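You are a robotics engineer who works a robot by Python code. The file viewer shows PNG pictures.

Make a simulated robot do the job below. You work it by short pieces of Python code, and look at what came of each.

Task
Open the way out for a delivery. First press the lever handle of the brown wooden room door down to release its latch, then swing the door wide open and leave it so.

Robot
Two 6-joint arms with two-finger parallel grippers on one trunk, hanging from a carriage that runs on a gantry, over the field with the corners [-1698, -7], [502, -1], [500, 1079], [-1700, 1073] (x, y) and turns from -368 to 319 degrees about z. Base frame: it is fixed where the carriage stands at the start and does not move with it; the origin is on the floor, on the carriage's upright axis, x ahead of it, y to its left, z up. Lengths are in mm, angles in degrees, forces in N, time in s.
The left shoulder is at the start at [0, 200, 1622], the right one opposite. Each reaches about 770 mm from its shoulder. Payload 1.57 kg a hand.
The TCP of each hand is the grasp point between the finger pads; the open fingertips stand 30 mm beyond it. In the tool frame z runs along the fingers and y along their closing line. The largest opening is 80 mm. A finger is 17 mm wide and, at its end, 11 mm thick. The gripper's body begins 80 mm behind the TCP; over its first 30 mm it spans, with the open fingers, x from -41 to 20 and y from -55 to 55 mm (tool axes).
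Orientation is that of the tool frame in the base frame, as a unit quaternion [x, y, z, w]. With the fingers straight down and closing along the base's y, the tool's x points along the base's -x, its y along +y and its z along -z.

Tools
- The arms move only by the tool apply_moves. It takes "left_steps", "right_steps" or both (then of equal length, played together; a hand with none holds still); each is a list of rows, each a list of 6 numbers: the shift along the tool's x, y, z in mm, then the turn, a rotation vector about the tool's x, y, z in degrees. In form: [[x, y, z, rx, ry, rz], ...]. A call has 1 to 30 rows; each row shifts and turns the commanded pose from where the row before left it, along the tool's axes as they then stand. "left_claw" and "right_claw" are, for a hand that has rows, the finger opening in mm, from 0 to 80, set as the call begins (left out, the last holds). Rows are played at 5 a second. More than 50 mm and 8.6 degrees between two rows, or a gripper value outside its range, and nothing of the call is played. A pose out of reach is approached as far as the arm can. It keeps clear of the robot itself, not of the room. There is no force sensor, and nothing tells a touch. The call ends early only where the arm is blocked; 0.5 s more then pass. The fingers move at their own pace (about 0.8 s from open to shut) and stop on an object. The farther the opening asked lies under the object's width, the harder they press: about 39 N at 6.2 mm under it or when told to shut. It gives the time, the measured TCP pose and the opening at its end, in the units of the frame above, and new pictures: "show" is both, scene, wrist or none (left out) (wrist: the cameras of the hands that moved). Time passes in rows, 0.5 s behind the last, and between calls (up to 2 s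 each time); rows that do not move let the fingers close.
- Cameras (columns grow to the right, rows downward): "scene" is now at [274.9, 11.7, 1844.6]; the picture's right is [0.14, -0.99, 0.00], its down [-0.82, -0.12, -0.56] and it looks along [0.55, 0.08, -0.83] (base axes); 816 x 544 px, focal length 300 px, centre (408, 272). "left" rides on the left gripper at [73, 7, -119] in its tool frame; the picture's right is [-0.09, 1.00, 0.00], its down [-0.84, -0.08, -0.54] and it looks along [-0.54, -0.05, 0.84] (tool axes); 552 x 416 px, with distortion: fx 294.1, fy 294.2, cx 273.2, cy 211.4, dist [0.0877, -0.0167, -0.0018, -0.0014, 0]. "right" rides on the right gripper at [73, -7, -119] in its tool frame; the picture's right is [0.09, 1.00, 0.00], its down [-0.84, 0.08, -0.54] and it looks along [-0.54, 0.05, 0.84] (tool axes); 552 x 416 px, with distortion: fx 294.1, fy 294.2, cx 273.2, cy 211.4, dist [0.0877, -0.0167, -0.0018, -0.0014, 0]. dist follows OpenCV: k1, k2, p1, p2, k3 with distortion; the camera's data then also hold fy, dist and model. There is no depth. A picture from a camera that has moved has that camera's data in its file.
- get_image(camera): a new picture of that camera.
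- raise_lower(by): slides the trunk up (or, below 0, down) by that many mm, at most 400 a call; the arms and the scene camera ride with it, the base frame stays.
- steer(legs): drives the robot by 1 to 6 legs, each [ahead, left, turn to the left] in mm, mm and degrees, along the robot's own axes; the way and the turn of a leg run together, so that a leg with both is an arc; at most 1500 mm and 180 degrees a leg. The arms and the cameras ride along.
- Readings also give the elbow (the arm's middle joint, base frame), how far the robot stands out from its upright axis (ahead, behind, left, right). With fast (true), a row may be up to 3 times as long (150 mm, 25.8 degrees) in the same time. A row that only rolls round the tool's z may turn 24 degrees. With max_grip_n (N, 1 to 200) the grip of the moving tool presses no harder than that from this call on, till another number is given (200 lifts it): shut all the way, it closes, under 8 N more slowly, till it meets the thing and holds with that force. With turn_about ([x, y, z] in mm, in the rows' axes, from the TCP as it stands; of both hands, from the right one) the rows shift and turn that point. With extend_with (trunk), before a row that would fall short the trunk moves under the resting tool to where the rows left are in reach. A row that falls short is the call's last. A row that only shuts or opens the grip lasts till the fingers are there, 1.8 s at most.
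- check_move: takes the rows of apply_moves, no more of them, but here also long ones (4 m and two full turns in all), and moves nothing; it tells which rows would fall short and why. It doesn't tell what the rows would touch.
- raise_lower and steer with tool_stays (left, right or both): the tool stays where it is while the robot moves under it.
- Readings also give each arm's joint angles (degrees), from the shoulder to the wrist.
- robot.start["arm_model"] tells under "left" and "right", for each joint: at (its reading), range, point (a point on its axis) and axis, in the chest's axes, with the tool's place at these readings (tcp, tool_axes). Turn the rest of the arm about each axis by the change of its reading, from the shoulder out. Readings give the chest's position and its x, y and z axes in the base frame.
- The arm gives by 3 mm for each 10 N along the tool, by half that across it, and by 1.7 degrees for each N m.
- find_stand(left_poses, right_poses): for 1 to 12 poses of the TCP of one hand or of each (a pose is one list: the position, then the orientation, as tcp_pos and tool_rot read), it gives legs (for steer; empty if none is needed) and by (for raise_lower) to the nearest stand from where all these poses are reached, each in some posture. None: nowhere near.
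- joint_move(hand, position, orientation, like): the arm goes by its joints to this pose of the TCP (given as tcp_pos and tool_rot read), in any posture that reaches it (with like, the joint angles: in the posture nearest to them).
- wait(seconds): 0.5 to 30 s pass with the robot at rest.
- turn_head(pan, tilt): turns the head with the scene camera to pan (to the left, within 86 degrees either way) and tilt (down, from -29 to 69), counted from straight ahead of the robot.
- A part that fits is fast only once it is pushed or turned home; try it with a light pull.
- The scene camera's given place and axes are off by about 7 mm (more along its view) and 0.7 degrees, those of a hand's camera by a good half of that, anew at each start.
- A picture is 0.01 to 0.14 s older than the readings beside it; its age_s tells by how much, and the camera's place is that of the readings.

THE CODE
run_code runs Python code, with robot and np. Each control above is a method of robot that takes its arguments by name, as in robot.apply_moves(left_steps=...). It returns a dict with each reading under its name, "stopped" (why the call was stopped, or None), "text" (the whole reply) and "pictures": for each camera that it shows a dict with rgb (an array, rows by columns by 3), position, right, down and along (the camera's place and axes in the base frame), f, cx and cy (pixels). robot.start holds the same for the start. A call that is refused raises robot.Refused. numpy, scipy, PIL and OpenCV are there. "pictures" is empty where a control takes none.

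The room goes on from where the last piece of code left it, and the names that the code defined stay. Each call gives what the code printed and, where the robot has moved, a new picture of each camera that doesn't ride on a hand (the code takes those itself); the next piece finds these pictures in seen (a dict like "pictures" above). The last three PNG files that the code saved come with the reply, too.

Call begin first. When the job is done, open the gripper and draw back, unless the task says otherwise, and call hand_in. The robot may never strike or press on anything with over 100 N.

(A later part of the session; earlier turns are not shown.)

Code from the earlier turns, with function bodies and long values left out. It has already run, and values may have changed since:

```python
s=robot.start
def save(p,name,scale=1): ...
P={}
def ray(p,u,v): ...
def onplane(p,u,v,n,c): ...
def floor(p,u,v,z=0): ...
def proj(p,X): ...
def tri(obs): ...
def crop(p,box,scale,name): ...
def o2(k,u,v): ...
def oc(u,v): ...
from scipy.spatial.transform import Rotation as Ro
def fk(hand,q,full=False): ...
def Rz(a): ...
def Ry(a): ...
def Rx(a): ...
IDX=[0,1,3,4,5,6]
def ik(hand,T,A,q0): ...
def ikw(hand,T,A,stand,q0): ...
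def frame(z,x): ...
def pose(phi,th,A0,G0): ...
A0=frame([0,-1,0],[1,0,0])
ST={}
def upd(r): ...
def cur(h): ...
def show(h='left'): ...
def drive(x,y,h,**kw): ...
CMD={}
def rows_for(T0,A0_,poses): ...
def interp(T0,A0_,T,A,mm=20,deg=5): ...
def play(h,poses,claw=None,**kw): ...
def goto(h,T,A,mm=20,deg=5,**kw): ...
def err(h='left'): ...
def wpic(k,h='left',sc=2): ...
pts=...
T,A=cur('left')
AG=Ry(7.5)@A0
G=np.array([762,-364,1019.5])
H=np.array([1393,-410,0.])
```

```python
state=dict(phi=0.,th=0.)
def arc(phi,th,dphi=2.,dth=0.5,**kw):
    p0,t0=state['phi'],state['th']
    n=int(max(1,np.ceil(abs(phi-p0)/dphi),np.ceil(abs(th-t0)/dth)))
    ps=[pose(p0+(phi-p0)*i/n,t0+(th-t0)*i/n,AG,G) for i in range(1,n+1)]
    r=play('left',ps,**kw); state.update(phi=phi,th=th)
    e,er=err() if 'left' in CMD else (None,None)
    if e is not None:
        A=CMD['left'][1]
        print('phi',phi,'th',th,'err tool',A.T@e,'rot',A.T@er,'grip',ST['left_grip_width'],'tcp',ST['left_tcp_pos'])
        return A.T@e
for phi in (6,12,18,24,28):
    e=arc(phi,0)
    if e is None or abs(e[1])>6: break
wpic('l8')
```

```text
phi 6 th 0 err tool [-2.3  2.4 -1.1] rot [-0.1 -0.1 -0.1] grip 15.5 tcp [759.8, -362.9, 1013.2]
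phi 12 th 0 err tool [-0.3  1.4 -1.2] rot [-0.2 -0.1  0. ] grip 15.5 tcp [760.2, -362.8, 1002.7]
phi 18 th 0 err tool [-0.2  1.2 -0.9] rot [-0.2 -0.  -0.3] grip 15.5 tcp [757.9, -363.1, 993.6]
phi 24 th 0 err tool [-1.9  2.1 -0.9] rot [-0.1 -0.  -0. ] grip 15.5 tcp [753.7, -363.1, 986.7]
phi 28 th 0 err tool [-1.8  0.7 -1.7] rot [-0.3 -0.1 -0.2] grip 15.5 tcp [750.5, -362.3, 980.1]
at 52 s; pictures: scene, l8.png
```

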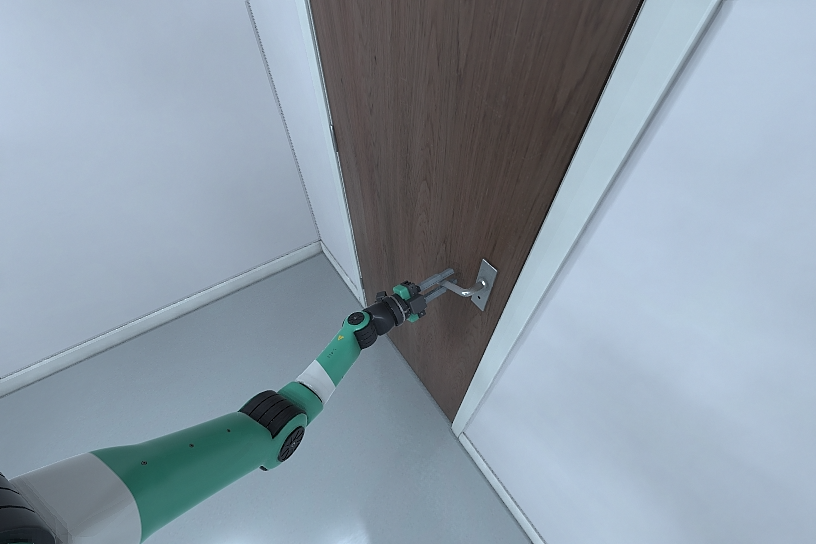

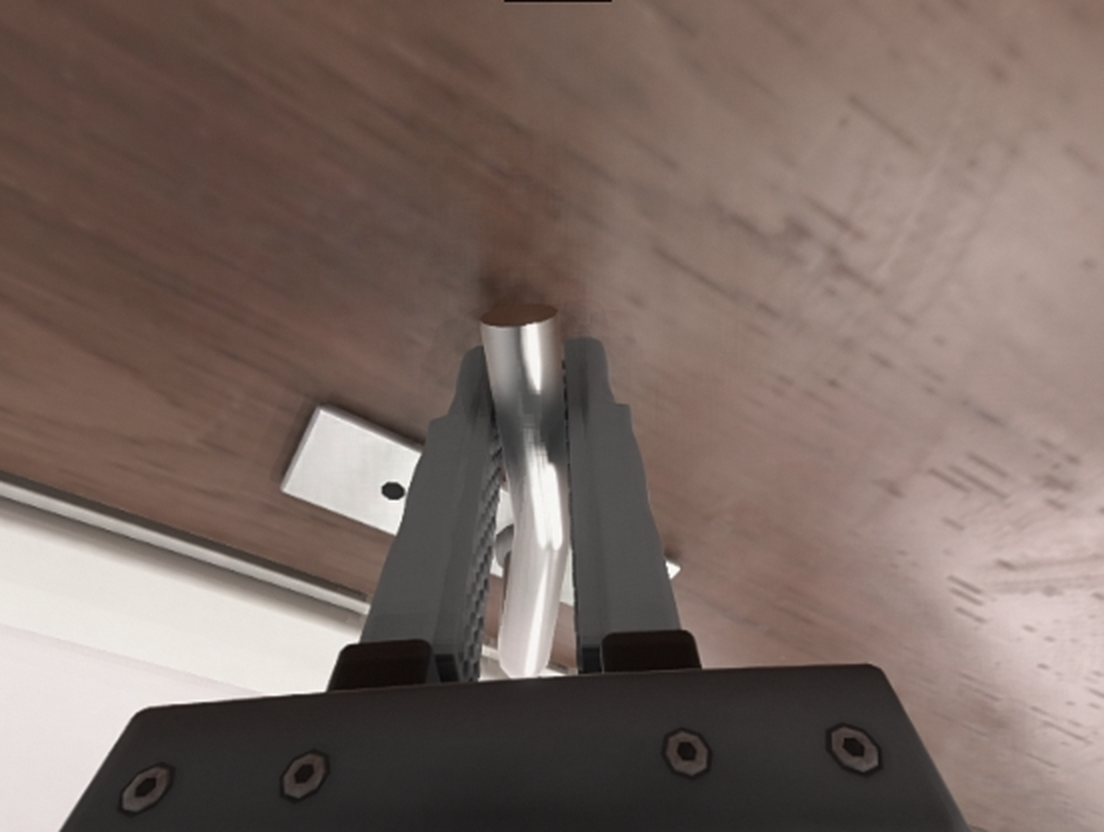

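```python
for phi in range(30,47,2):
    e=arc(phi,0)
    if e is None or abs(e[1])>3.6: break
wpic('l9')
```

```text
phi 30 th 0 err tool [-1.3  1.8 -1.5] rot [-0.1 -0.1 -0.2] grip 15.5 tcp [750.1, -362.5, 978.0]
phi 32 th 0 err tool [-2.   1.6 -2.5] rot [-0.2 -0.1 -0.2] grip 15.5 tcp [747.9, -361.5, 975.7]
phi 34 th 0 err tool [-1.6  2.  -2.1] rot [-0.3 -0.  -0.3] grip 15.5 tcp [746.9, -361.9, 973.2]
phi 36 th 0 err tool [-1.2  2.1  0.3] rot [-0.2 -0.1 -0.3] grip 15.5 tcp [745.6, -364.3, 970.5]
phi 38 th 0 err tool [-1.6  1.  -2.3] rot [-0.2 -0.1 -0.1] grip 15.5 tcp [742.7, -361.7, 967.6]
phi 40 th 0 err tool [-1.4  1.2 -0.3] rot [-0.2 -0.1 -0.2] grip 15.5 tcp [741.2, -363.7, 965.2]
phi 42 th 0 err tool [-1.7  3.8 -0.3] rot [-0.  -0.1  1. ] grip 15.5 tcp [741.0, -363.7, 964.8]
at 56 s; pictures: scene, l9.png
```

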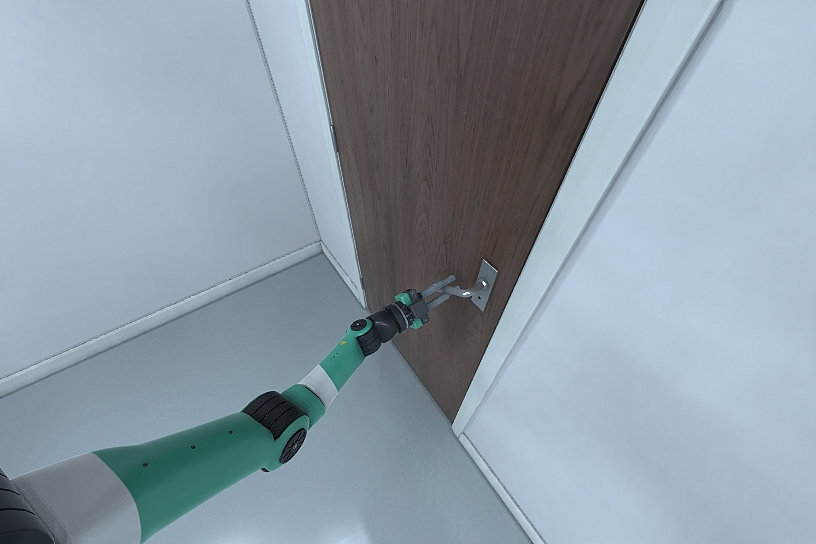

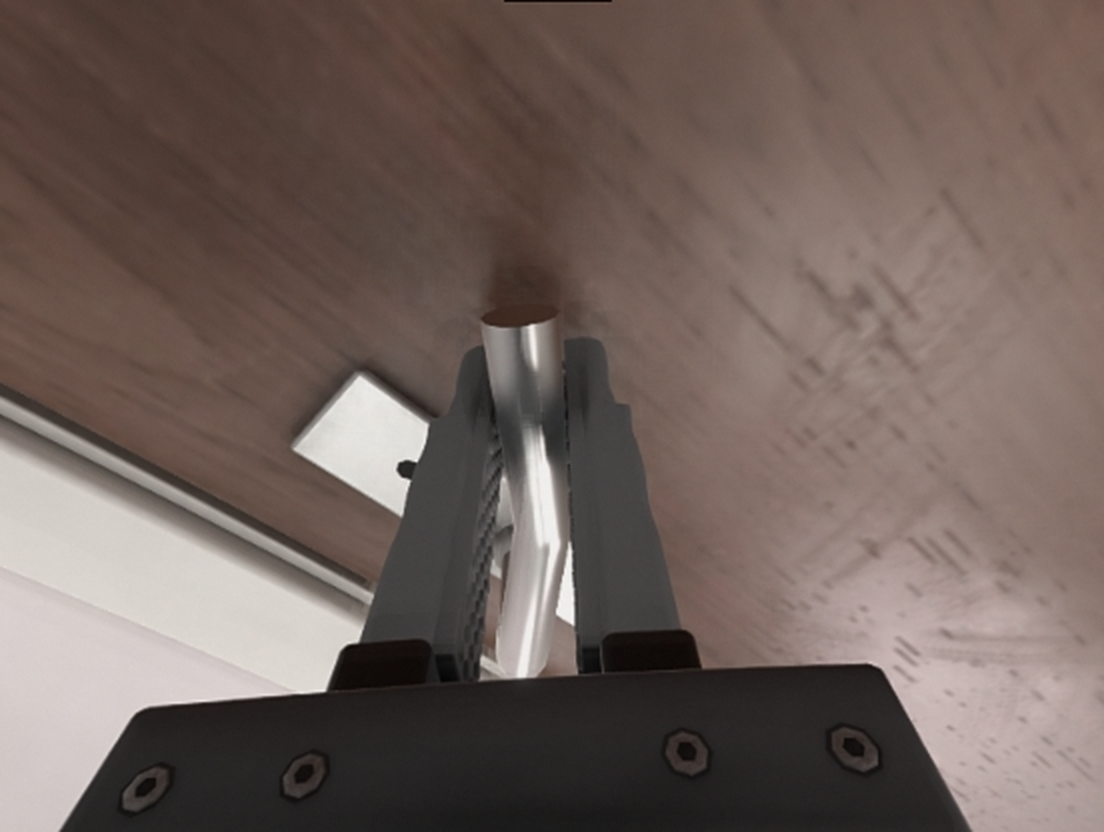

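```python
arc(40.5,0)
for th in (0.5,1.0,1.6,2.5):
    e=arc(40.5,th,dth=0.2)
    if e is None or abs(e[2])>6: break
wpic('l10')
```

```text
phi 40.5 th 0 err tool [-1.3  1.6 -0.3] rot [ 0.  -0.1 -0.5] grip 15.5 tcp [741.0, -363.7, 964.8]
phi 40.5 th 0.5 err tool [-0.6  1.9  1.5] rot [-0.2  0.1 -0.3] grip 15.5 tcp [742.1, -359.8, 964.5]
phi 40.5 th 1.0 err tool [-1.8  2.5 -0.5] rot [-0.2  0.1 -0.2] grip 15.5 tcp [742.3, -352.1, 965.8]
phi 40.5 th 1.6 err tool [-1.7  1.5 -0. ] rot [-0.3  0.  -0.2] grip 15.5 tcp [742.2, -345.8, 965.1]
phi 40.5 th 2.5 err tool [-2.8  1.7  0.2] rot [-0.1 -0.  -0.1] grip 15.4 tcp [742.7, -335.8, 966.0]
at 61 s; pictures: scene, l10.png
```

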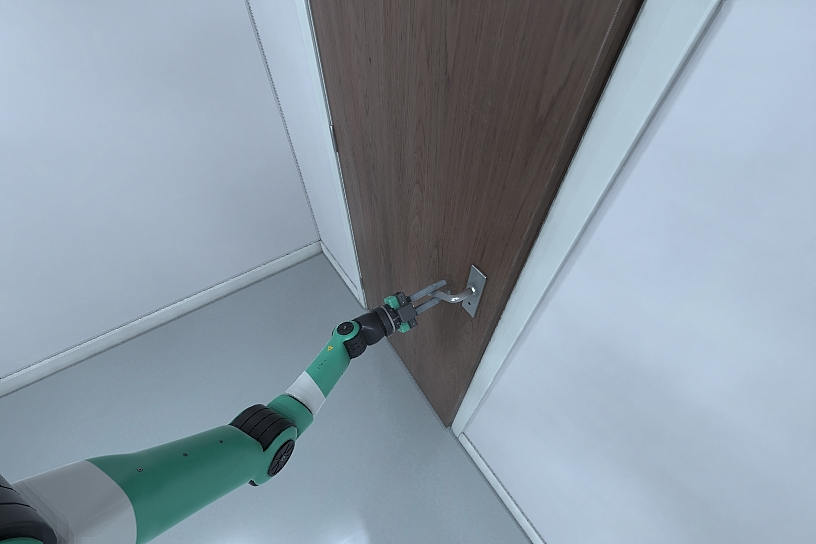

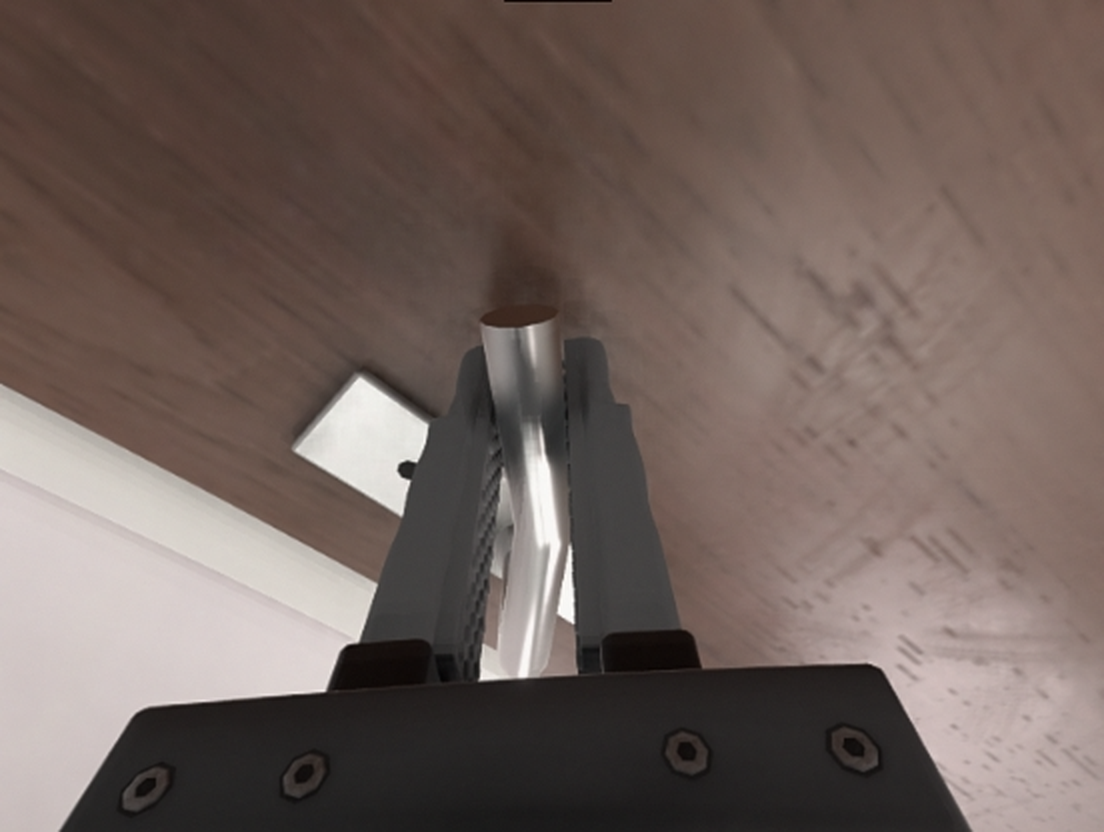

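```python
e=arc(40,7,dth=0.4)
e=arc(0.5,7,dphi=3)
for th in (11,15,20):
    e=arc(0.5,th,dth=0.5)
    if e is None or np.abs(e).max()>6: break
show(); wpic('l11')
```

```text
phi 40 th 7 err tool [-1.9  0.7  0.2] rot [-0.1  0.2 -0.2] grip 15.4 tcp [750.9, -285.0, 965.3]
phi 0.5 th 7 err tool [-0.8  1.4 -1.9] rot [-0.   0.2 -0.4] grip 15.5 tcp [771.9, -285.5, 1020.2]
phi 0.5 th 11 err tool [-2.  -0.1 -1.4] rot [-0.1 -0.2 -0.7] grip 15.4 tcp [780.7, -242.7, 1018.9]
phi 0.5 th 15 err tool [-2.2  0.6 -2.5] rot [-0.2 -0.3 -0.2] grip 15.4 tcp [794.0, -199.3, 1019.6]
phi 0.5 th 20 err tool [-2.6  0.7 -0.3] rot [-0.2 -0.2 -0.1] grip 15.4 tcp [813.6, -149.8, 1019.8]
stopped None | tcp [813.6, -149.8, 1019.8] rot [0.702, -0.074, -0.173, 0.687] grip 15.4 q [66.0, 14.3, 0.0, 82.6, -90.3, 86.0, 15.2] | base [376.4, 204.2, -90.0] chest [377.3, 202.4, 1309.4] out [396.0, 94.0, 574.0, 373.0]
at 74 s; pictures: scene, l11.png
```

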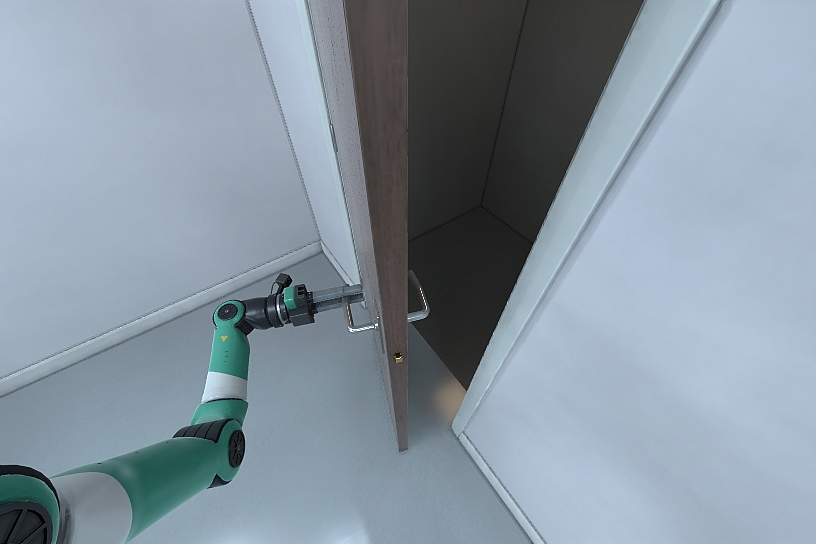

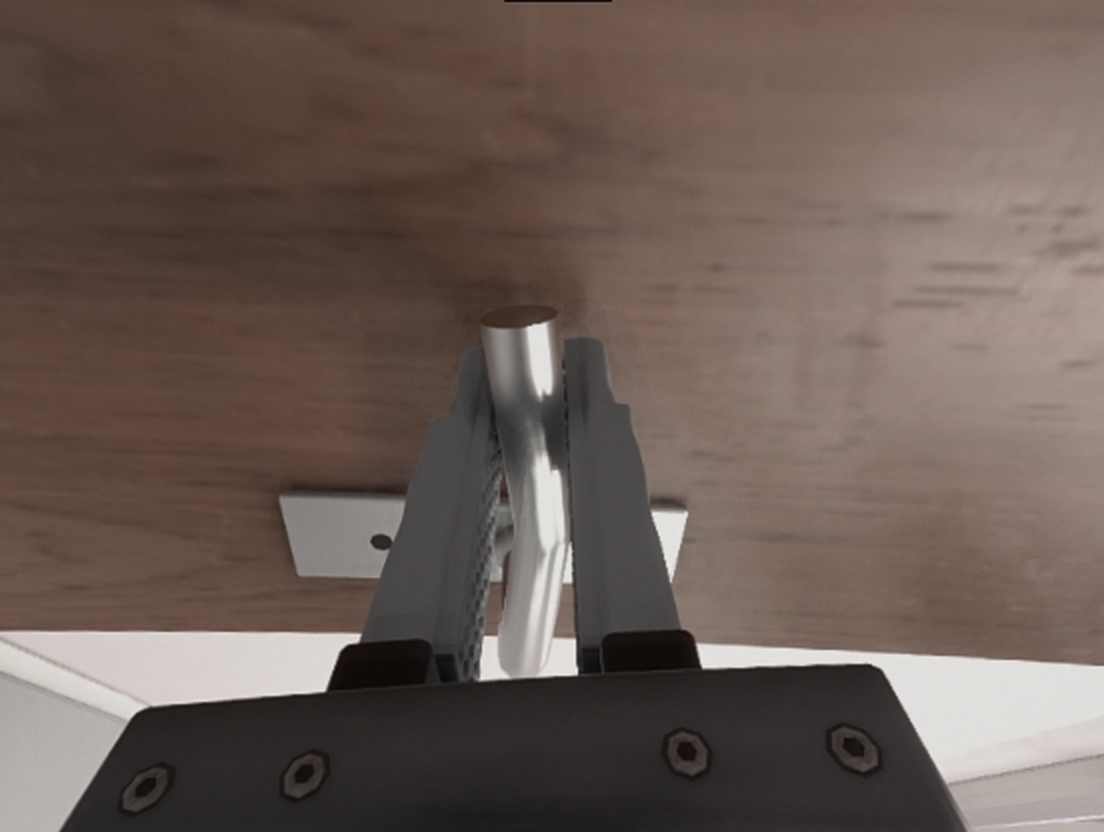

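```python
for stand in [(376,204,1309,-90),(485,400,1309,-90),(485,400,1220,-90),(485,440,1200,-90),(485,470,1170,-85)]:
    print(stand); q=ST['left_joint angles']
    for phi,th,b in [(0,20,0),(0,30,0),(0,35,0),(0,40,0),(0,40,60),(0,45,0)]:
        T,A=pose(phi,th,AG,G); T=T-A[:,2]*b
        q,e=ikw('left',T,A,stand,q); print('   ',th,b,q[IDX],round(e,1))
```

```text
(376, 204, 1309, -90)
    20 0 [ 65.7  15.   81.8 -90.5  85.7  14.3] 0.0
    30 0 [ 81.1  29.3  58.6 -90.8 111.1   5.3] 0.0
    35 0 [  86.1   56.7    2.  -107.4  115.   -27.9] 5.8
    40 0 [  90.8   59.8    2.  -112.4  115.   -27.9] 38.8
    40 60 [  96.8   62.1    2.  -115.1  115.   -27.9] 63.6
    45 0 [  94.8   63.     2.  -116.9  115.   -28.6] 74.8
(485, 400, 1309, -90)
    20 0 [ 31.5  26.   64.3 -90.3  51.5   7.9] 0.0
    30 0 [ 48.9  25.2  65.7 -90.2  78.9   8.4] 0.0
    35 0 [ 56.9  30.1  57.3 -90.1  91.9   4.9] 0.0
    40 0 [ 63.8  40.3  38.  -92.8 103.5  -4.5] 0.0
    40 60 [ 71.1  51.7  14.4 -99.  108.6 -17.9] 2.6
    45 0 [  69.7   53.    14.4 -100.6  109.5  -17.3] 15.7
(485, 400, 1220, -90)
    20 0 [  31.5   26.9   84.4 -106.1   54.6   34. ] 0.0
    30 0 [ 48.9  26.3  85.5 -94.2  79.7  29.7] 0.0
    35 0 [ 56.9  30.1  78.9 -89.4  91.8  26.5] 0.0
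    40 0 [ 63.8  36.9  66.4 -86.8 103.4  21.2] 0.0
    40 60 [ 71.   41.4  57.7 -86.5 110.7  17.3] 0.0
    45 0 [ 69.2  48.6  43.5 -89.1 114.2   9.7] 0.0
(485, 440, 1200, -90)
    20 0 [  28.7   34.8   75.2 -106.7   51.7   33.3] 0.0
    30 0 [ 44.8  32.7  79.2 -95.8  75.9  30.1] 0.0
    35 0 [ 52.5  35.8  73.4 -90.8  87.7  26.7] 0.0
    40 0 [ 59.3  42.   61.4 -87.8  99.1  21.1] 0.0
    40 60 [ 66.4  45.7  54.1 -87.1 106.2  17.7] 0.0
    45 0 [ 64.9  54.3  36.3 -89.8 109.9   8.2] 0.0
(485, 470, 1170, -85)
    20 0 [  21.1   45.9   61.1 -105.7   48.4   30.4] 0.0
    30 0 [ 35.7  41.7  69.5 -97.2  72.   29.8] 0.0
    35 0 [ 43.   44.1  64.7 -92.3  83.3  26.4] 0.0
    40 0 [ 49.6  50.1  52.4 -89.   94.5  20. ] 0.0
    40 60 [ 56.5  52.9  46.6 -88.1 101.3  17.2] 0.0
    45 0 [ 55.3  67.7  14.4 -92.2 104.8  -0.7] 1.6
at 74 s; pictures: none, as the robot has not moved
```

```python
play('left',[CMD['left']]*4,claw=45); show()
r=drive(485,420,-90,tool_stays='left'); show(); print(err())
r=upd(robot.raise_lower(by=-105,tool_stays='left')); show(); print(err())
wpic('l12')
```

```text
stopped None | tcp [815.1, -150.9, 1019.8] rot [0.702, -0.074, -0.173, 0.687] grip 44.9 q [66.0, 14.4, 0.0, 82.7, -90.3, 86.0, 15.3] | base [376.3, 204.1, -90.0] chest [377.5, 202.0, 1309.5] out [396.0, 94.0, 574.0, 372.0]
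stopped None | tcp [815.7, -146.5, 1021.2] rot [0.703, -0.072, -0.172, 0.687] grip 44.9 q [30.0, 29.4, 0.0, 58.3, -87.9, 50.1, 5.1] | base [485.0, 419.1, -90.0] chest [486.8, 419.3, 1309.5] out [600.0, 94.0, 465.0, 372.0]
(array([-0.1,  4.5,  2.5]), array([-0. ,  0.2,  0.1]))
stopped None | tcp [816.0, -146.1, 1021.6] rot [0.703, -0.072, -0.172, 0.687] grip 44.9 q [30.1, 30.3, 0.0, 82.4, -107.7, 53.6, 36.7] | base [485.1, 419.2, -90.0] chest [485.9, 421.9, 1205.1] out [600.0, 94.0, 465.0, 373.0]
(array([0.2, 4.9, 2.9]), array([-0. ,  0.2,  0.1]))
at 83 s; pictures: scene, l12.png
```

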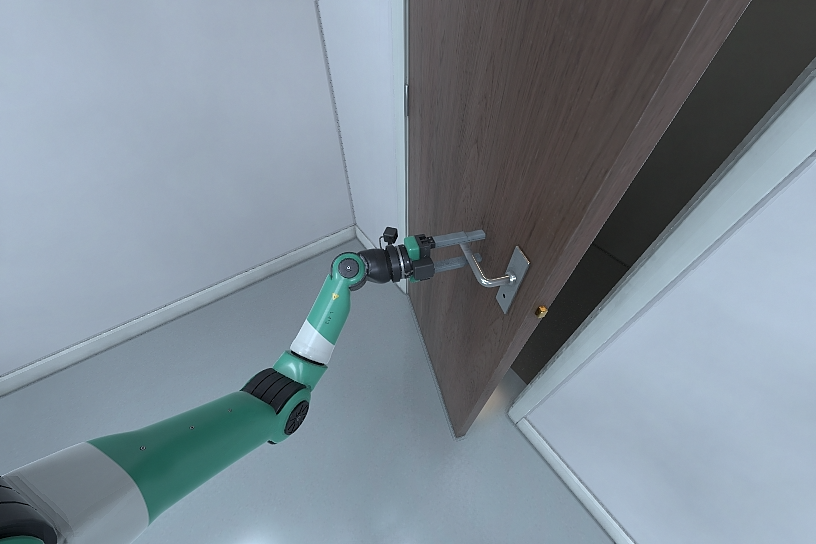

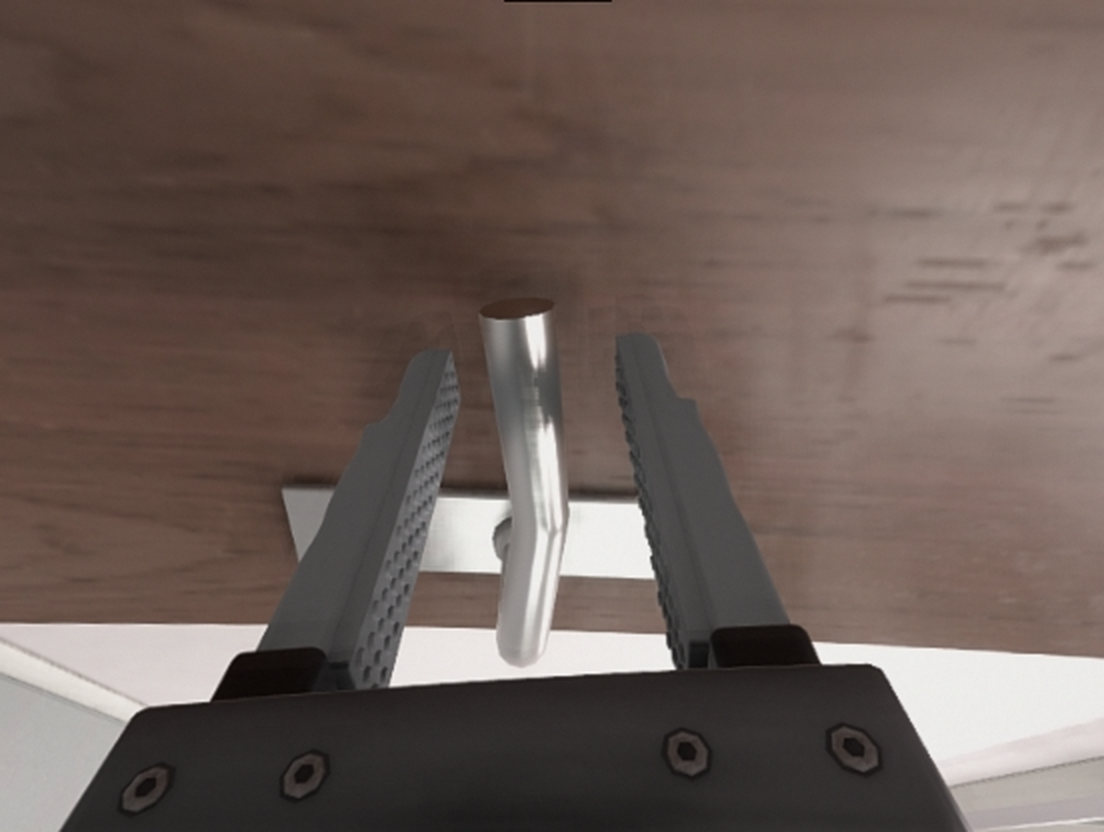

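```python
CMD.pop('left')
T,A=pose(0.5,20,AG,G)
goto('left',T,A,mm=3); print(err())
play('left',[CMD['left']]*4,claw=0); show(); print(err())
for th in (25,30,36,42):
    e=arc(0.5,th,dth=0.5)
    if e is None or np.abs(e).max()>7: break
show(); wpic('l13')
```

```text
(array([-2.1,  0.5, -0.9]), array([ 0. ,  0.2, -0. ]))
stopped None | tcp [814.9, -151.1, 1019.6] rot [0.702, -0.07, -0.175, 0.686] grip 15.9 q [29.7, 31.0, 0.0, 80.6, -107.0, 53.0, 35.9] | base [485.1, 419.2, -90.0] chest [486.1, 421.8, 1205.1] out [604.0, 94.0, 465.0, 372.0]
(array([-0.9, -0.1,  0.9]), array([ 0. ,  0.6, -0. ]))
phi 0.5 th 25 err tool [-1.3  0.7 -0. ] rot [-0.2 -0.2 -0.2] grip 15.9 tcp [839.5, -101.1, 1019.6]
phi 0.5 th 30 err tool [-2.2  0.5  0.7] rot [-0.2 -0.2 -0.3] grip 15.8 tcp [867.4, -54.2, 1019.5]
phi 0.5 th 36 err tool [-1.8  0.9 -0.7] rot [-0.3 -0.4 -0.3] grip 15.8 tcp [908.6, -0.3, 1019.9]
phi 0.5 th 42 err tool [-3.9  1.  -0. ] rot [-0.1 -0.6  0. ] grip 15.8 tcp [952.1, 48.9, 1020.3]
stopped None | tcp [952.1, 48.9, 1020.3] rot [0.674, -0.21, -0.302, 0.64] grip 15.8 q [63.5, 43.3, 0.0, 57.7, -86.7, 105.8, 19.5] | base [485.1, 419.2, -90.0] chest [485.5, 422.3, 1205.1] out [403.0, 94.0, 672.0, 373.0]
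at 96 s; pictures: scene, l13.png
```

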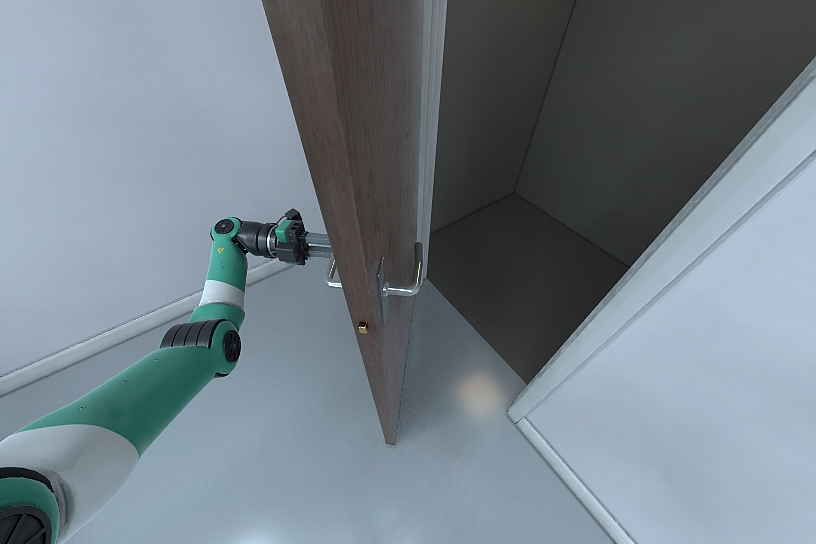

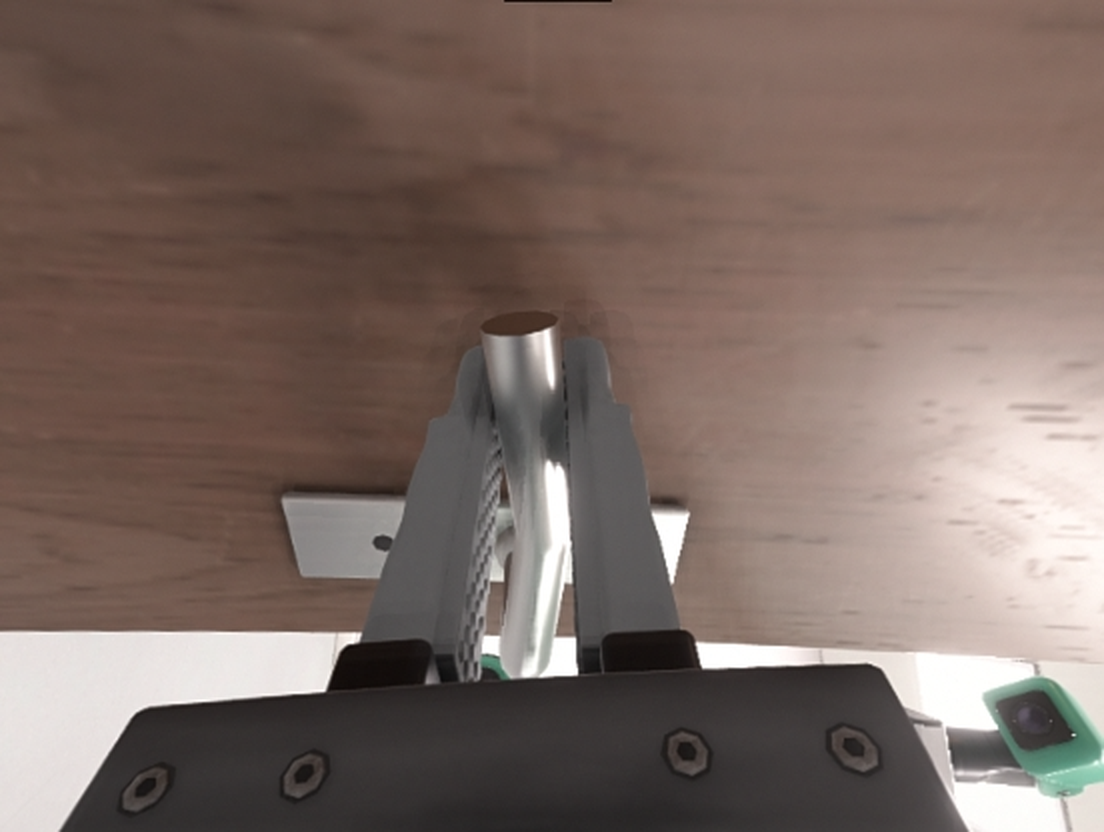

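```python
play('left',[CMD['left']]*4,claw=60)
T,A=CMD['left']
goto('left',T-A[:,2]*55,A,mm=10); show(); print(err())
wpic('l14',sc=1)
r=upd(robot.steer(legs=[[-260,0,0]])); CMD.clear(); show()
P['s9']=r['pictures']['scene']
```

```text
stopped None | tcp [989.7, 87.7, 1018.9] rot [0.675, -0.207, -0.301, 0.641] grip 59.8 q [69.8, 48.4, 0.0, 47.1, -87.6, 112.1, 14.0] | base [485.1, 419.2, -90.0] chest [486.0, 422.0, 1205.1] out [396.0, 94.0, 707.0, 372.0]
(array([-2. ,  0.4,  0.2]), array([-0.1,  0.2, -0.2]))
stopped None | tcp [989.7, 343.9, 1019.5] rot [0.675, -0.207, -0.301, 0.641] grip 59.8 q [69.8, 48.4, 0.0, 47.1, -87.6, 112.1, 14.0] | base [484.7, 677.7, -90.2] chest [485.5, 678.7, 1204.8] out [396.0, 94.0, 707.0, 372.0]
at 102 s; pictures: scene, l14.png
```

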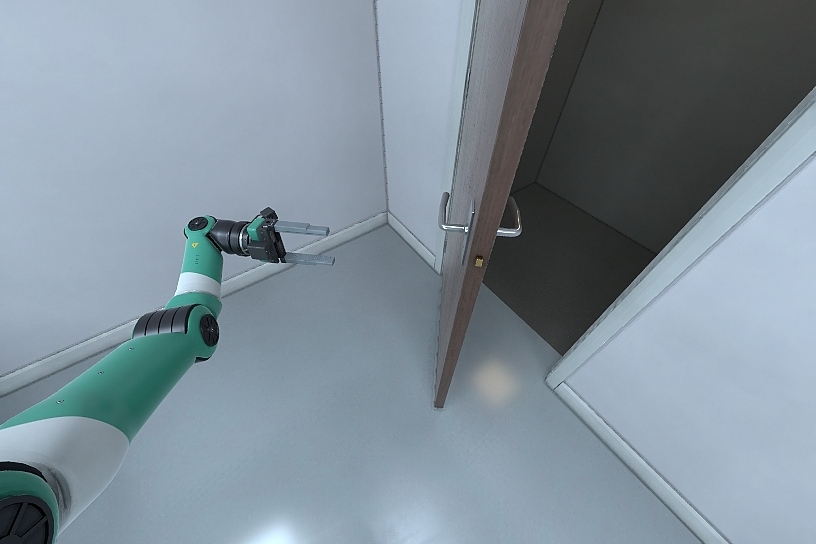

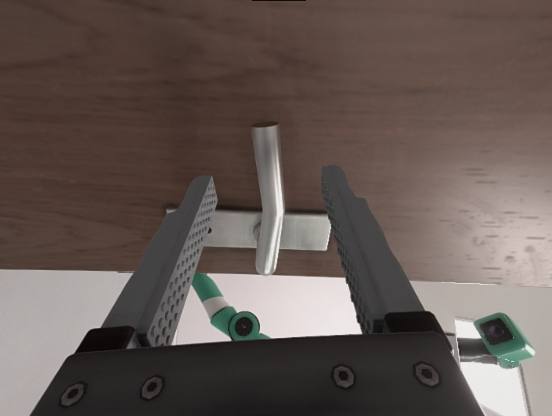

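```python
def todoor(X,th): return H+Rz(th)@(np.array(X)-H)
for uv in [(434,406),(443,408)]:
    X=floor(P['s9'],*uv,z=8); print(X,todoor(X,42))
PF=np.array([700,-456,1220.])   # push point on the outer face, closed-door frame
def ppose(th,back=0,yaw=0,pitch=0):
    A=Rz(yaw)@Rx(-pitch)@frame([0,1,0],[0,0,1])
    T=PF-A[:,2]*30-np.array([0,back,0])
    return H+Rz(-th)@(T-H),Rz(-th)@A
def test(stand,seq,q=[20,10,0,80,0,40,0],yaw=0,pitch=0):
    print(stand,yaw,pitch)
    for th,b in seq:
        T,A=ppose(th,b,yaw,pitch); q,e=ikw('right',T,A,stand,q)
        _,_,pp=fk('right',q,True)
        W=lambda p:np.array(stand[:3])+Rz(stand[3])@p
        print('  ',th,b,q[IDX],round(e,1),'T',T,'wrist',W(pp[5]),'elbow',W(pp[3]))
test((380,60,1500,0),[(42,70),(42,0),(50,0),(58,0),(62,0)],q=[20,10,0,80,60,60,-60],yaw=-15)
test((490,100,1500,10),[(58,20),(58,0),(66,0),(74,0),(78,0)],q=[20,10,0,80,60,60,-60],yaw=0)
test((495,250,1400,50),[(74,20),(74,0),(82,0),(90,0),(94,0)],q=[20,10,0,80,60,60,-60],yaw=0)
test((495,500,1400,50),[(74,20),(74,0),(82,0),(90,0),(94,0)],q=[20,10,0,80,60,60,-60],yaw=0)
```

```text
[819.9 100.7   8. ] [ 625.4 -414.     8. ]
[790.   72.7   8. ] [ 621.9 -454.7    8. ]
(380, 60, 1500, 0) -15 0
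   42 70 [   8.8  -11.4  115.2 -104.9   43.6  -69.9] 0.0 T [ 775.2  -48.8 1220. ] wrist [ 586.5 -171.4 1220. ] elbow [ 353.  -135.4 1196.5]
   42 0 [  -4.5   -2.9  106.8 -113.9   31.4  -62.5] 0.0 T [ 822.1    3.2 1220. ] wrist [ 633.4 -119.4 1220. ] elbow [ 397.9 -138.2 1195.8]
   50 0 [ -22.1   10.5   90.3 -164.    11.2  -15.7] 0.6 T [ 885.1   78.6 1220. ] wrist [ 681.5  -17.2 1219.7] elbow [ 461.8 -106.4 1208.3]
   58 0 [-31.   32.2  55.8 -98.  -14.2 -81.8] 0.0 T [ 958.1  144.5 1220. ] wrist [ 742.9   78.8 1220. ] elbow [ 542.6  -41.8 1261.6]
   62 0 [ -33.    53.7   14.4 -135.2  -28.   -40.8] 9.4 T [ 997.8  173.5 1220. ] wrist [ 773.5  116.4 1228.8] elbow [ 601.2    4.2 1347.6]
(490, 100, 1500, 10) 0 0
   58 20 [ -14.4   -3.4  107.4 -151.2   15.8  -27.9] 0.0 T [ 944.4  126.8 1220. ] wrist [ 753.5    7.6 1220. ] elbow [ 538.5  -90.3 1195.7]
   58 0 [ -15.     0.3  103.3 -152.3   15.2  -26.8] 0.0 T [ 961.3  137.4 1220. ] wrist [ 770.5   18.2 1220. ] elbow [ 556.3  -81.8 1197.3]
   66 0 [ -18.3   19.3   75.2 -164.     2.8  -16. ] 19.9 T [1041.7  192.2 1220. ] wrist [ 849.1   78.3 1210.2] elbow [ 640.5  -34.2 1225.2]
   74 0 [ -24.6   53.3   14.4 -138.1  -27.9  -38.1] 6.0 T [1128.9  235.2 1220. ] wrist [ 909.6  169.1 1225.7] elbow [ 741.    52.7 1345.8]
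   78 0 [ -23.6   57.1   14.4 -125.6  -22.2  -50.6] 45.7 T [1174.6  252.1 1220. ] wrist [ 928.5  171.7 1257.3] elbow [ 751.6   54.2 1363.6]
(495, 250, 1400, 50) 0 0
   74 20 [ 31.3   1.6 125.  164.   36.   12.9] 25.7 T [1109.7  229.7 1220. ] wrist [ 885.   202.2 1211.3] elbow [ 687.3  135.1 1098.1]
   74 0 [ 31.5   5.1 120.5 164.   35.   13. ] 25.7 T [1128.9  235.2 1220. ] wrist [ 904.5  207.6 1211. ] elbow [ 704.8  140.7 1101.3]
   82 0 [ 32.2  22.6  96.9 160.7  31.   16.7] 0.0 T [1221.3  265.7 1220. ] wrist [ 998.5  234.4 1220. ] elbow [ 788.   166.7 1133.2]
   90 0 [ 30.   44.3  57.1 118.5  22.8  59.5] 0.0 T [1317.  283. 1220.] wrist [1092.  283. 1220.] elbow [ 869.1  202.  1206.5]
   94 0 [ 30.4  65.1  14.4  68.4  24.3 113.9] 11.4 T [1365.5  286.6 1220. ] wrist [1131.9  294.5 1227.1] elbow [ 919.9  218.8 1302.8]
(495, 500, 1400, 50) 0 0
   74 20 [ 87.2  11.4 110.5  68.9 -55.  127.6] 16.8 T [1109.7  229.7 1220. ] wrist [ 894.6  184.2 1205.3] elbow [ 721.5  315.7 1109.7]
   74 0 [ 85.3  14.4 107.3  67.5 -55.  128.2] 10.9 T [1128.9  235.2 1220. ] wrist [ 913.3  183.6 1210.1] elbow [ 735.7  309.4 1114.9]
   82 0 [ 71.4  24.1  94.5  49.7 -40.1 137.9] 0.0 T [1221.3  265.7 1220. ] wrist [ 998.5  234.4 1220. ] elbow [ 791.3  315.5 1137.1]
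   90 0 [ 61.3  39.3  66.8  35.7 -19.6 145.9] 0.0 T [1317.  283. 1220.] wrist [1092.  283. 1220.] elbow [ 861.4  329.1 1186.8]
   94 0 [ 58.   52.9  39.4  60.2  -4.6 119.8] 0.0 T [1365.5  286.6 1220. ] wrist [1141.1  302.3 1220. ] elbow [ 907.1  335.2 1244. ]
at 102 s; pictures: none, as the robot has not moved
```

```python
q0=[0,0,0,100,-100,45,-70]
test((380,60,1480,0),[(42,70),(42,0),(48,0),(54,0)],q=q0,yaw=0)
test((490,220,1460,0),[(54,25),(54,0),(60,0),(66,0),(70,0)],q=q0,yaw=15)
test((495,380,1400,45),[(68,25),(68,0),(74,0),(80,0),(84,0)],q=q0,yaw=15)
test((495,420,1340,60),[(80,25),(80,0),(86,0),(90,0),(94,0)],q=q0,yaw=20)
test((495,380,1400,60),[(68,25),(68,0),(74,0),(80,0),(86,0),(90,0),(93,0)],q=q0,yaw=20)
```

```text
(380, 60, 1480, 0) 0 0
   42 70 [ 18.3  -0.7 109.3 -98.   67.6 -69.9] 0.0 T [ 780.3  -54.8 1220. ] wrist [ 629.8 -222.  1220. ] elbow [ 408.  -148.8 1176.7]
   42 0 [   5.9    5.8  101.5 -102.2   55.7  -69. ] 0.0 T [ 827.1   -2.8 1220. ] wrist [ 676.6 -170.  1220. ] elbow [ 443.4 -146.1 1182. ]
   48 0 [  -7.5   11.5   93.9 -111.1   37.3  -64.1] 0.0 T [ 872.8   54.1 1220. ] wrist [ 705.6  -96.4 1220. ] elbow [ 472.1 -127.4 1189.8]
   54 0 [ -17.4   21.5   78.8 -118.1   21.2  -60.2] 0.0 T [ 924.2  106.  1220. ] wrist [ 742.2  -26.3 1220. ] elbow [ 515.7  -97.2 1210.5]
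(490, 220, 1460, 0) 15 0
   54 25 [ 21.6   6.6 105.3 -96.7  73.9 -67.1] 0.0 T [ 909.3   85.6 1220. ] wrist [ 767.7  -89.3 1220. ] elbow [ 553.3   -4.6 1163. ]
   54 0 [ 17.7   9.2 101.9 -98.   70.2 -67.5] 0.0 T [ 929.6  100.3 1220. ] wrist [ 788.   -74.6 1220. ] elbow [ 567.5   -4.3 1166.4]
   60 0 [   5.7   13.9   95.4 -105.1   53.3  -65.7] 0.0 T [ 985.4  145.9 1220. ] wrist [ 826.4  -13.2 1220. ] elbow [ 594.5   10.  1174. ]
   66 0 [  -3.5   22.3   82.4 -109.6   38.   -65.6] 0.0 T [1045.8  185.5 1220. ] wrist [ 870.9   43.9 1220. ] elbow [ 635.5   29.4 1192.4]
   70 0 [  -8.1   30.1   69.3 -107.8   28.4  -70. ] 0.0 T [1088.2  208.3 1220. ] wrist [ 903.9   79.2 1220. ] elbow [ 668.8   45.8 1214.6]
(495, 380, 1400, 45) 15 0
   68 25 [ 84.3   9.9 116.4 -98.2  79.  -52.9] 0.0 T [1043.6  187.9 1220. ] wrist [ 863.9   52.5 1220. ] elbow [ 702.1  184.9 1107.4]
   68 0 [  80.2   12.1  113.3 -100.5   75.6  -53.3] 0.0 T [1066.8  197.3 1220. ] wrist [ 887.1   61.8 1220. ] elbow [ 714.7  183.4 1110.9]
   74 0 [  67.7   15.7  107.9 -112.1   60.5  -50.5] 0.0 T [1132.1  228.  1220. ] wrist [ 939.2  112.1 1220. ] elbow [ 741.5  194.8 1117.5]
   80 0 [  57.9   22.8   96.6 -122.2   46.5  -47.5] 0.0 T [1200.2  251.8 1220. ] wrist [ 996.3  156.7 1220. ] elbow [ 780.5  205.9 1133.7]
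   84 0 [  52.9   29.2   85.5 -127.1   37.4  -46.4] 0.0 T [1246.8  263.6 1220. ] wrist [1036.8  183.  1220. ] elbow [ 811.4  214.4 1151.9]
(495, 420, 1340, 60) 20 0
   80 25 [  90.9   27.5  104.8 -110.5   68.9  -43.9] 0.0 T [1176.8  245.1 1220. ] wrist [ 981.9  132.6 1220. ] elbow [ 813.2  233.4 1086.6]
   80 0 [  88.4   30.5   99.  -111.4   66.2  -45.9] 0.0 T [1201.4  249.5 1220. ] wrist [1006.5  137.  1220. ] elbow [ 828.4  233.3 1096. ]
   86 0 [  80.1   37.1   86.3 -119.6   53.2  -46.6] 0.0 T [1271.4  265.9 1220. ] wrist [1065.8  174.4 1220. ] elbow [ 864.2  248.2 1118.4]
   90 0 [  75.8   43.4   73.7 -122.2   43.8  -48.9] 0.0 T [1318.8  272.7 1220. ] wrist [1107.4  195.8 1220. ] elbow [ 891.3  256.9 1142.7]
   94 0 [  72.4   52.2   55.4 -119.2   33.   -56.3] 0.0 T [1366.6  276.3 1220. ] wrist [1150.3  214.2 1220. ] elbow [ 921.6  264.4 1180.7]
(495, 380, 1400, 60) 20 0
   68 25 [107.   14.7 109.5 -90.6  89.1 -55.8] 13.3 T [1045.3  185.9 1220. ] wrist [ 887.6   44.6 1220. ] elbow [ 742.1  200.5 1115.4]
   68 0 [105.3  16.3 107.1 -91.5  87.7 -56.6] 0.0 T [1068.5  195.2 1220. ] wrist [ 901.2   44.7 1220. ] elbow [ 750.1  197.2 1118.6]
   74 0 [  93.4   17.6  105.  -101.5   72.7  -55.7] 0.0 T [1133.5  225.8 1220. ] wrist [ 951.5   93.6 1220. ] elbow [ 771.   212.3 1121.4]
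   80 0 [  82.9   22.5   97.1 -110.4   58.4  -54.6] 0.0 T [1201.4  249.5 1220. ] wrist [1006.5  137.  1220. ] elbow [ 803.  223. 1133.]
   86 0 [  74.9   30.6   83.  -116.4   44.5  -55.2] 0.0 T [1271.4  265.9 1220. ] wrist [1065.8  174.4 1220. ] elbow [ 844.7  233.1 1156.4]
   90 0 [  70.9   38.1   69.1 -116.3   34.9  -58.9] 0.0 T [1318.8  272.7 1220. ] wrist [1107.4  195.8 1220. ] elbow [ 877.1  240.  1182.2]
   93 0 [  68.5   45.5   54.6 -110.2   27.3  -67.5] 0.0 T [1354.6  275.7 1220. ] wrist [1139.5  209.9 1220. ] elbow [ 904.7  244.9 1211.6]
at 102 s; pictures: none, as the robot has not moved
```

```python
def jm(h,q):
    Tc,Ac=fk(h,q); Cx=np.array(ST['chest axes']).T; Cp=np.array(ST['chest position'])
    r=upd(robot.joint_move(hand=h,position=(Cp+Cx@Tc).tolist(),orientation=Ro.from_matrix(Cx@Ac).as_quat().tolist(),like=[float(x) for x in q]))
    CMD.pop(h,None); show(h); return r
r=drive(200,760,-90); show()
r=upd(robot.raise_lower(by=275))
jm('left',s['left_joint angles'])
st1=(380,100,1480,0)
test(st1,[(42,80),(42,0),(48,0),(54,0),(57,0)],q=q0,yaw=5)
T,A=ppose(42,80,5); q,e=ikw('right',T,A,st1,q0)
jm('right',q)
play('right',[cur('right')]*2,claw=0); CMD.clear()
r=upd(robot.steer(legs=[[0,0,90]])); show('right')
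r=upd(robot.turn_head(pan=-30,tilt=45))
```

```text
stopped None | tcp [703.7, 428.2, 1018.0] rot [0.675, -0.207, -0.301, 0.641] grip 59.8 q [69.8, 48.4, 0.0, 47.1, -87.6, 112.1, 14.0] | base [200.5, 759.7, -89.9] chest [198.9, 760.5, 1204.7] out [396.0, 94.0, 706.0, 373.0]
stopped None | tcp [397.3, 529.3, 858.5] rot [0.683, 0.686, -0.176, 0.176] grip 59.8 q [-0.8, -20.9, 0.0, 86.0, -0.7, -36.4, 1.4] | base [200.0, 759.8, -89.9] chest [199.1, 759.4, 1481.1] out [396.0, 136.0, 264.0, 372.0]
(380, 100, 1480, 0) 5 0
   42 80 [ 29.    5.6 101.7 -92.4  82.3 -72.5] 0.0 T [ 775.6  -63.9 1220. ] wrist [ 640.2 -243.6 1220. ] elbow [ 435.1 -130.1 1181.9]
   42 0 [ 15.1  10.8  94.8 -96.2  68.9 -73.2] 0.0 T [ 829.2   -4.4 1220. ] wrist [ 693.8 -184.1 1220. ] elbow [ 466.4 -122.9 1188.7]
   48 0 [   2.1   13.9   90.4 -102.1   50.7  -71.3] 0.0 T [ 874.6   52.3 1220. ] wrist [ 721.2 -112.3 1220. ] elbow [ 485.3 -103.5 1194.1]
   54 0 [  -8.4   21.7   78.6 -105.6   34.   -71.4] 0.0 T [ 925.8  103.9 1220. ] wrist [ 756.   -43.7 1220. ] elbow [ 521.3  -78.6 1210.8]
   57 0 [ -12.6   27.3   69.3 -103.6   26.2  -74.9] 0.0 T [ 953.3  127.7 1220. ] wrist [ 776.   -10.8 1220. ] elbow [ 544.4  -62.8 1226.1]
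Traceback (most recent call last):
  File "code24", line 11, in <module>
    jm('right',q)
    ~~^^^^^^^^^^^
  File "code24", line 3, in jm
    r=upd(robot.joint_move(hand=h,position=(Cp+Cx@Tc).tolist(),orientation=Ro.from_matrix(Cx@Ac).as_quat().tolist(),like=[float(x) for x in q]))
          ~~~~~~~~~~~~~~~~^^^^^^^^^^^^^^^^^^^^^^^^^^^^^^^^^^^^^^^^^^^^^^^^^^^^^^^^^^^^^^^^^^^^^^^^^^^^^^^^^^^^^^^^^^^^^^^^^^^^^^^^^^^^^^^^^^^^^
Refused: it found no way there; nothing moved
at 112 s; pictures: scene
```

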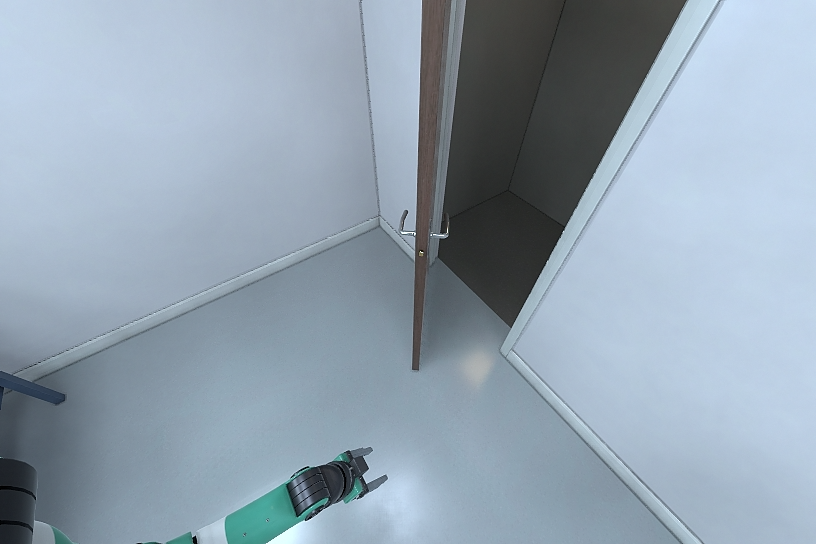

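```python
qa=np.array(ST['right_joint angles']); print(qa,q)
way=[[18,15,0,60,0,-15,-18],[18,5,0,75,0,35,-40],[24,5,0,88,-50,55,-60],list(q)]
for w in way:
    print(w,fk('right',w)[0])
    jm('right',w)
play('right',[cur('right')]*4,claw=0); CMD.clear()
r=upd(robot.steer(legs=[[0,0,90]])); show('right')
r=upd(robot.turn_head(pan=-30,tilt=45))
```

```text
[ 18.6  33.7   0.   20.8   0.  -54.5 -18.6] [ 29.    5.6   0.  101.7 -92.4  82.3 -72.5]
[18, 15, 0, 60, 0, -15, -18] [ 498.3 -361.5 -489.6]
stopped None | tcp [-162.2, 259.8, 991.4] rot [0.613, 0.612, -0.445, 0.226] grip 80.0 q [18.0, 15.2, 0.0, 59.9, -0.5, -15.2, -17.4] | base [200.0, 759.8, -89.9] chest [199.1, 759.4, 1481.1] out [536.0, 136.0, 264.0, 421.0]
[18, 5, 0, 75, 0, 35, -40] [ 465.4 -350.8 -277.5]
stopped None | tcp [-151.3, 292.5, 1203.7] rot [-0.301, -0.448, 0.808, -0.235] grip 80.0 q [18.3, 5.0, 0.0, 75.6, -0.6, 34.0, -39.2] | base [200.0, 759.8, -89.9] chest [199.1, 759.4, 1481.1] out [519.0, 136.0, 264.0, 399.0]
[24, 5, 0, 88, -50, 55, -60] [ 440.1 -241.  -194.8]
stopped None | tcp [-40.6, 319.4, 1286.0] rot [0.244, -0.404, 0.877, 0.093] grip 80.0 q [24.1, 5.2, 0.0, 88.0, -50.1, 54.9, -60.1] | base [200.0, 759.8, -89.9] chest [199.1, 759.4, 1481.1] out [498.0, 136.0, 263.0, 378.0]
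[np.float64(28.96637609408146), np.float64(5.644650975637899), np.float64(0.0), np.float64(101.66794445473543), np.float64(-92.39976164615904), np.float64(82.33138125741635), np.float64(-72.54421246951209)] [ 395.6 -163.9 -260. ]
stopped None | tcp [36.1, 362.5, 1220.7] rot [0.669, -0.223, 0.672, 0.225] grip 80.0 q [29.0, 5.8, 0.0, 101.5, -92.3, 82.2, -72.7] | base [200.0, 759.8, -89.9] chest [199.1, 759.4, 1481.1] out [456.0, 136.0, 264.0, 398.0]
stopped None | tcp [596.7, 594.8, 1221.1] rot [0.632, 0.315, 0.634, -0.315] grip 0.1 q [29.0, 5.8, 0.0, 101.5, -92.3, 82.2, -72.7] | base [195.6, 762.1, 0.0] chest [199.1, 759.5, 1481.1] out [423.0, 136.0, 264.0, 398.0]
at 126 s; pictures: scene
```

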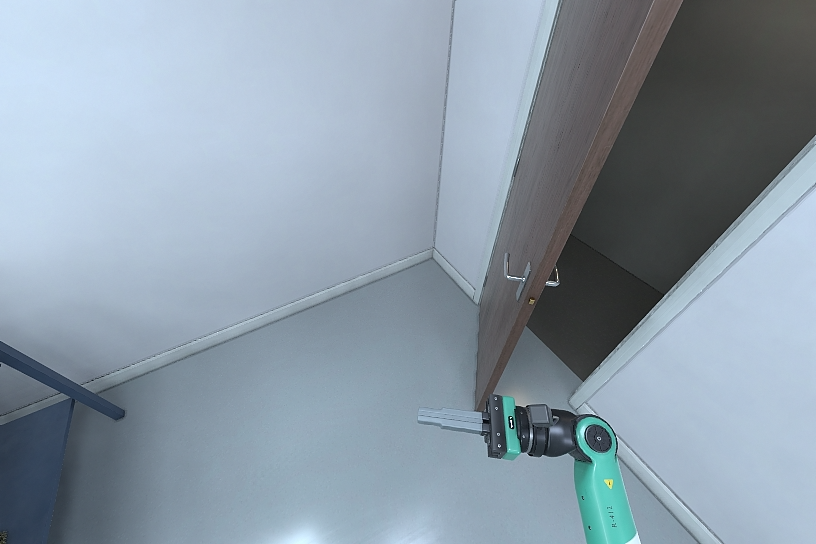

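```python
r=drive(190,105,0); show('right')
P['s10']=r['pictures']['scene']; save(P['s10'],'s10.png')
r=drive(380,100,0); show('right')
r=upd(robot.turn_head(pan=-10,tilt=55))
wpic('r0','right',1)
```

```text
stopped None | tcp [597.2, -46.8, 1219.7] rot [0.63, 0.319, 0.633, -0.319] grip 0.1 q [29.0, 5.8, 0.0, 101.4, -92.3, 82.2, -72.7] | base [194.0, 115.8, 0.7] chest [197.3, 114.9, 1479.9] out [423.0, 136.0, 264.0, 397.0]
stopped None | tcp [778.5, -67.7, 1221.5] rot [0.633, 0.314, 0.634, -0.314] grip 0.1 q [29.0, 5.8, 0.0, 101.5, -92.3, 82.2, -72.7] | base [383.7, 95.3, -0.3] chest [382.5, 98.5, 1480.8] out [423.0, 136.0, 264.0, 398.0]
at 133 s; pictures: scene, s10.png, r0.png
```

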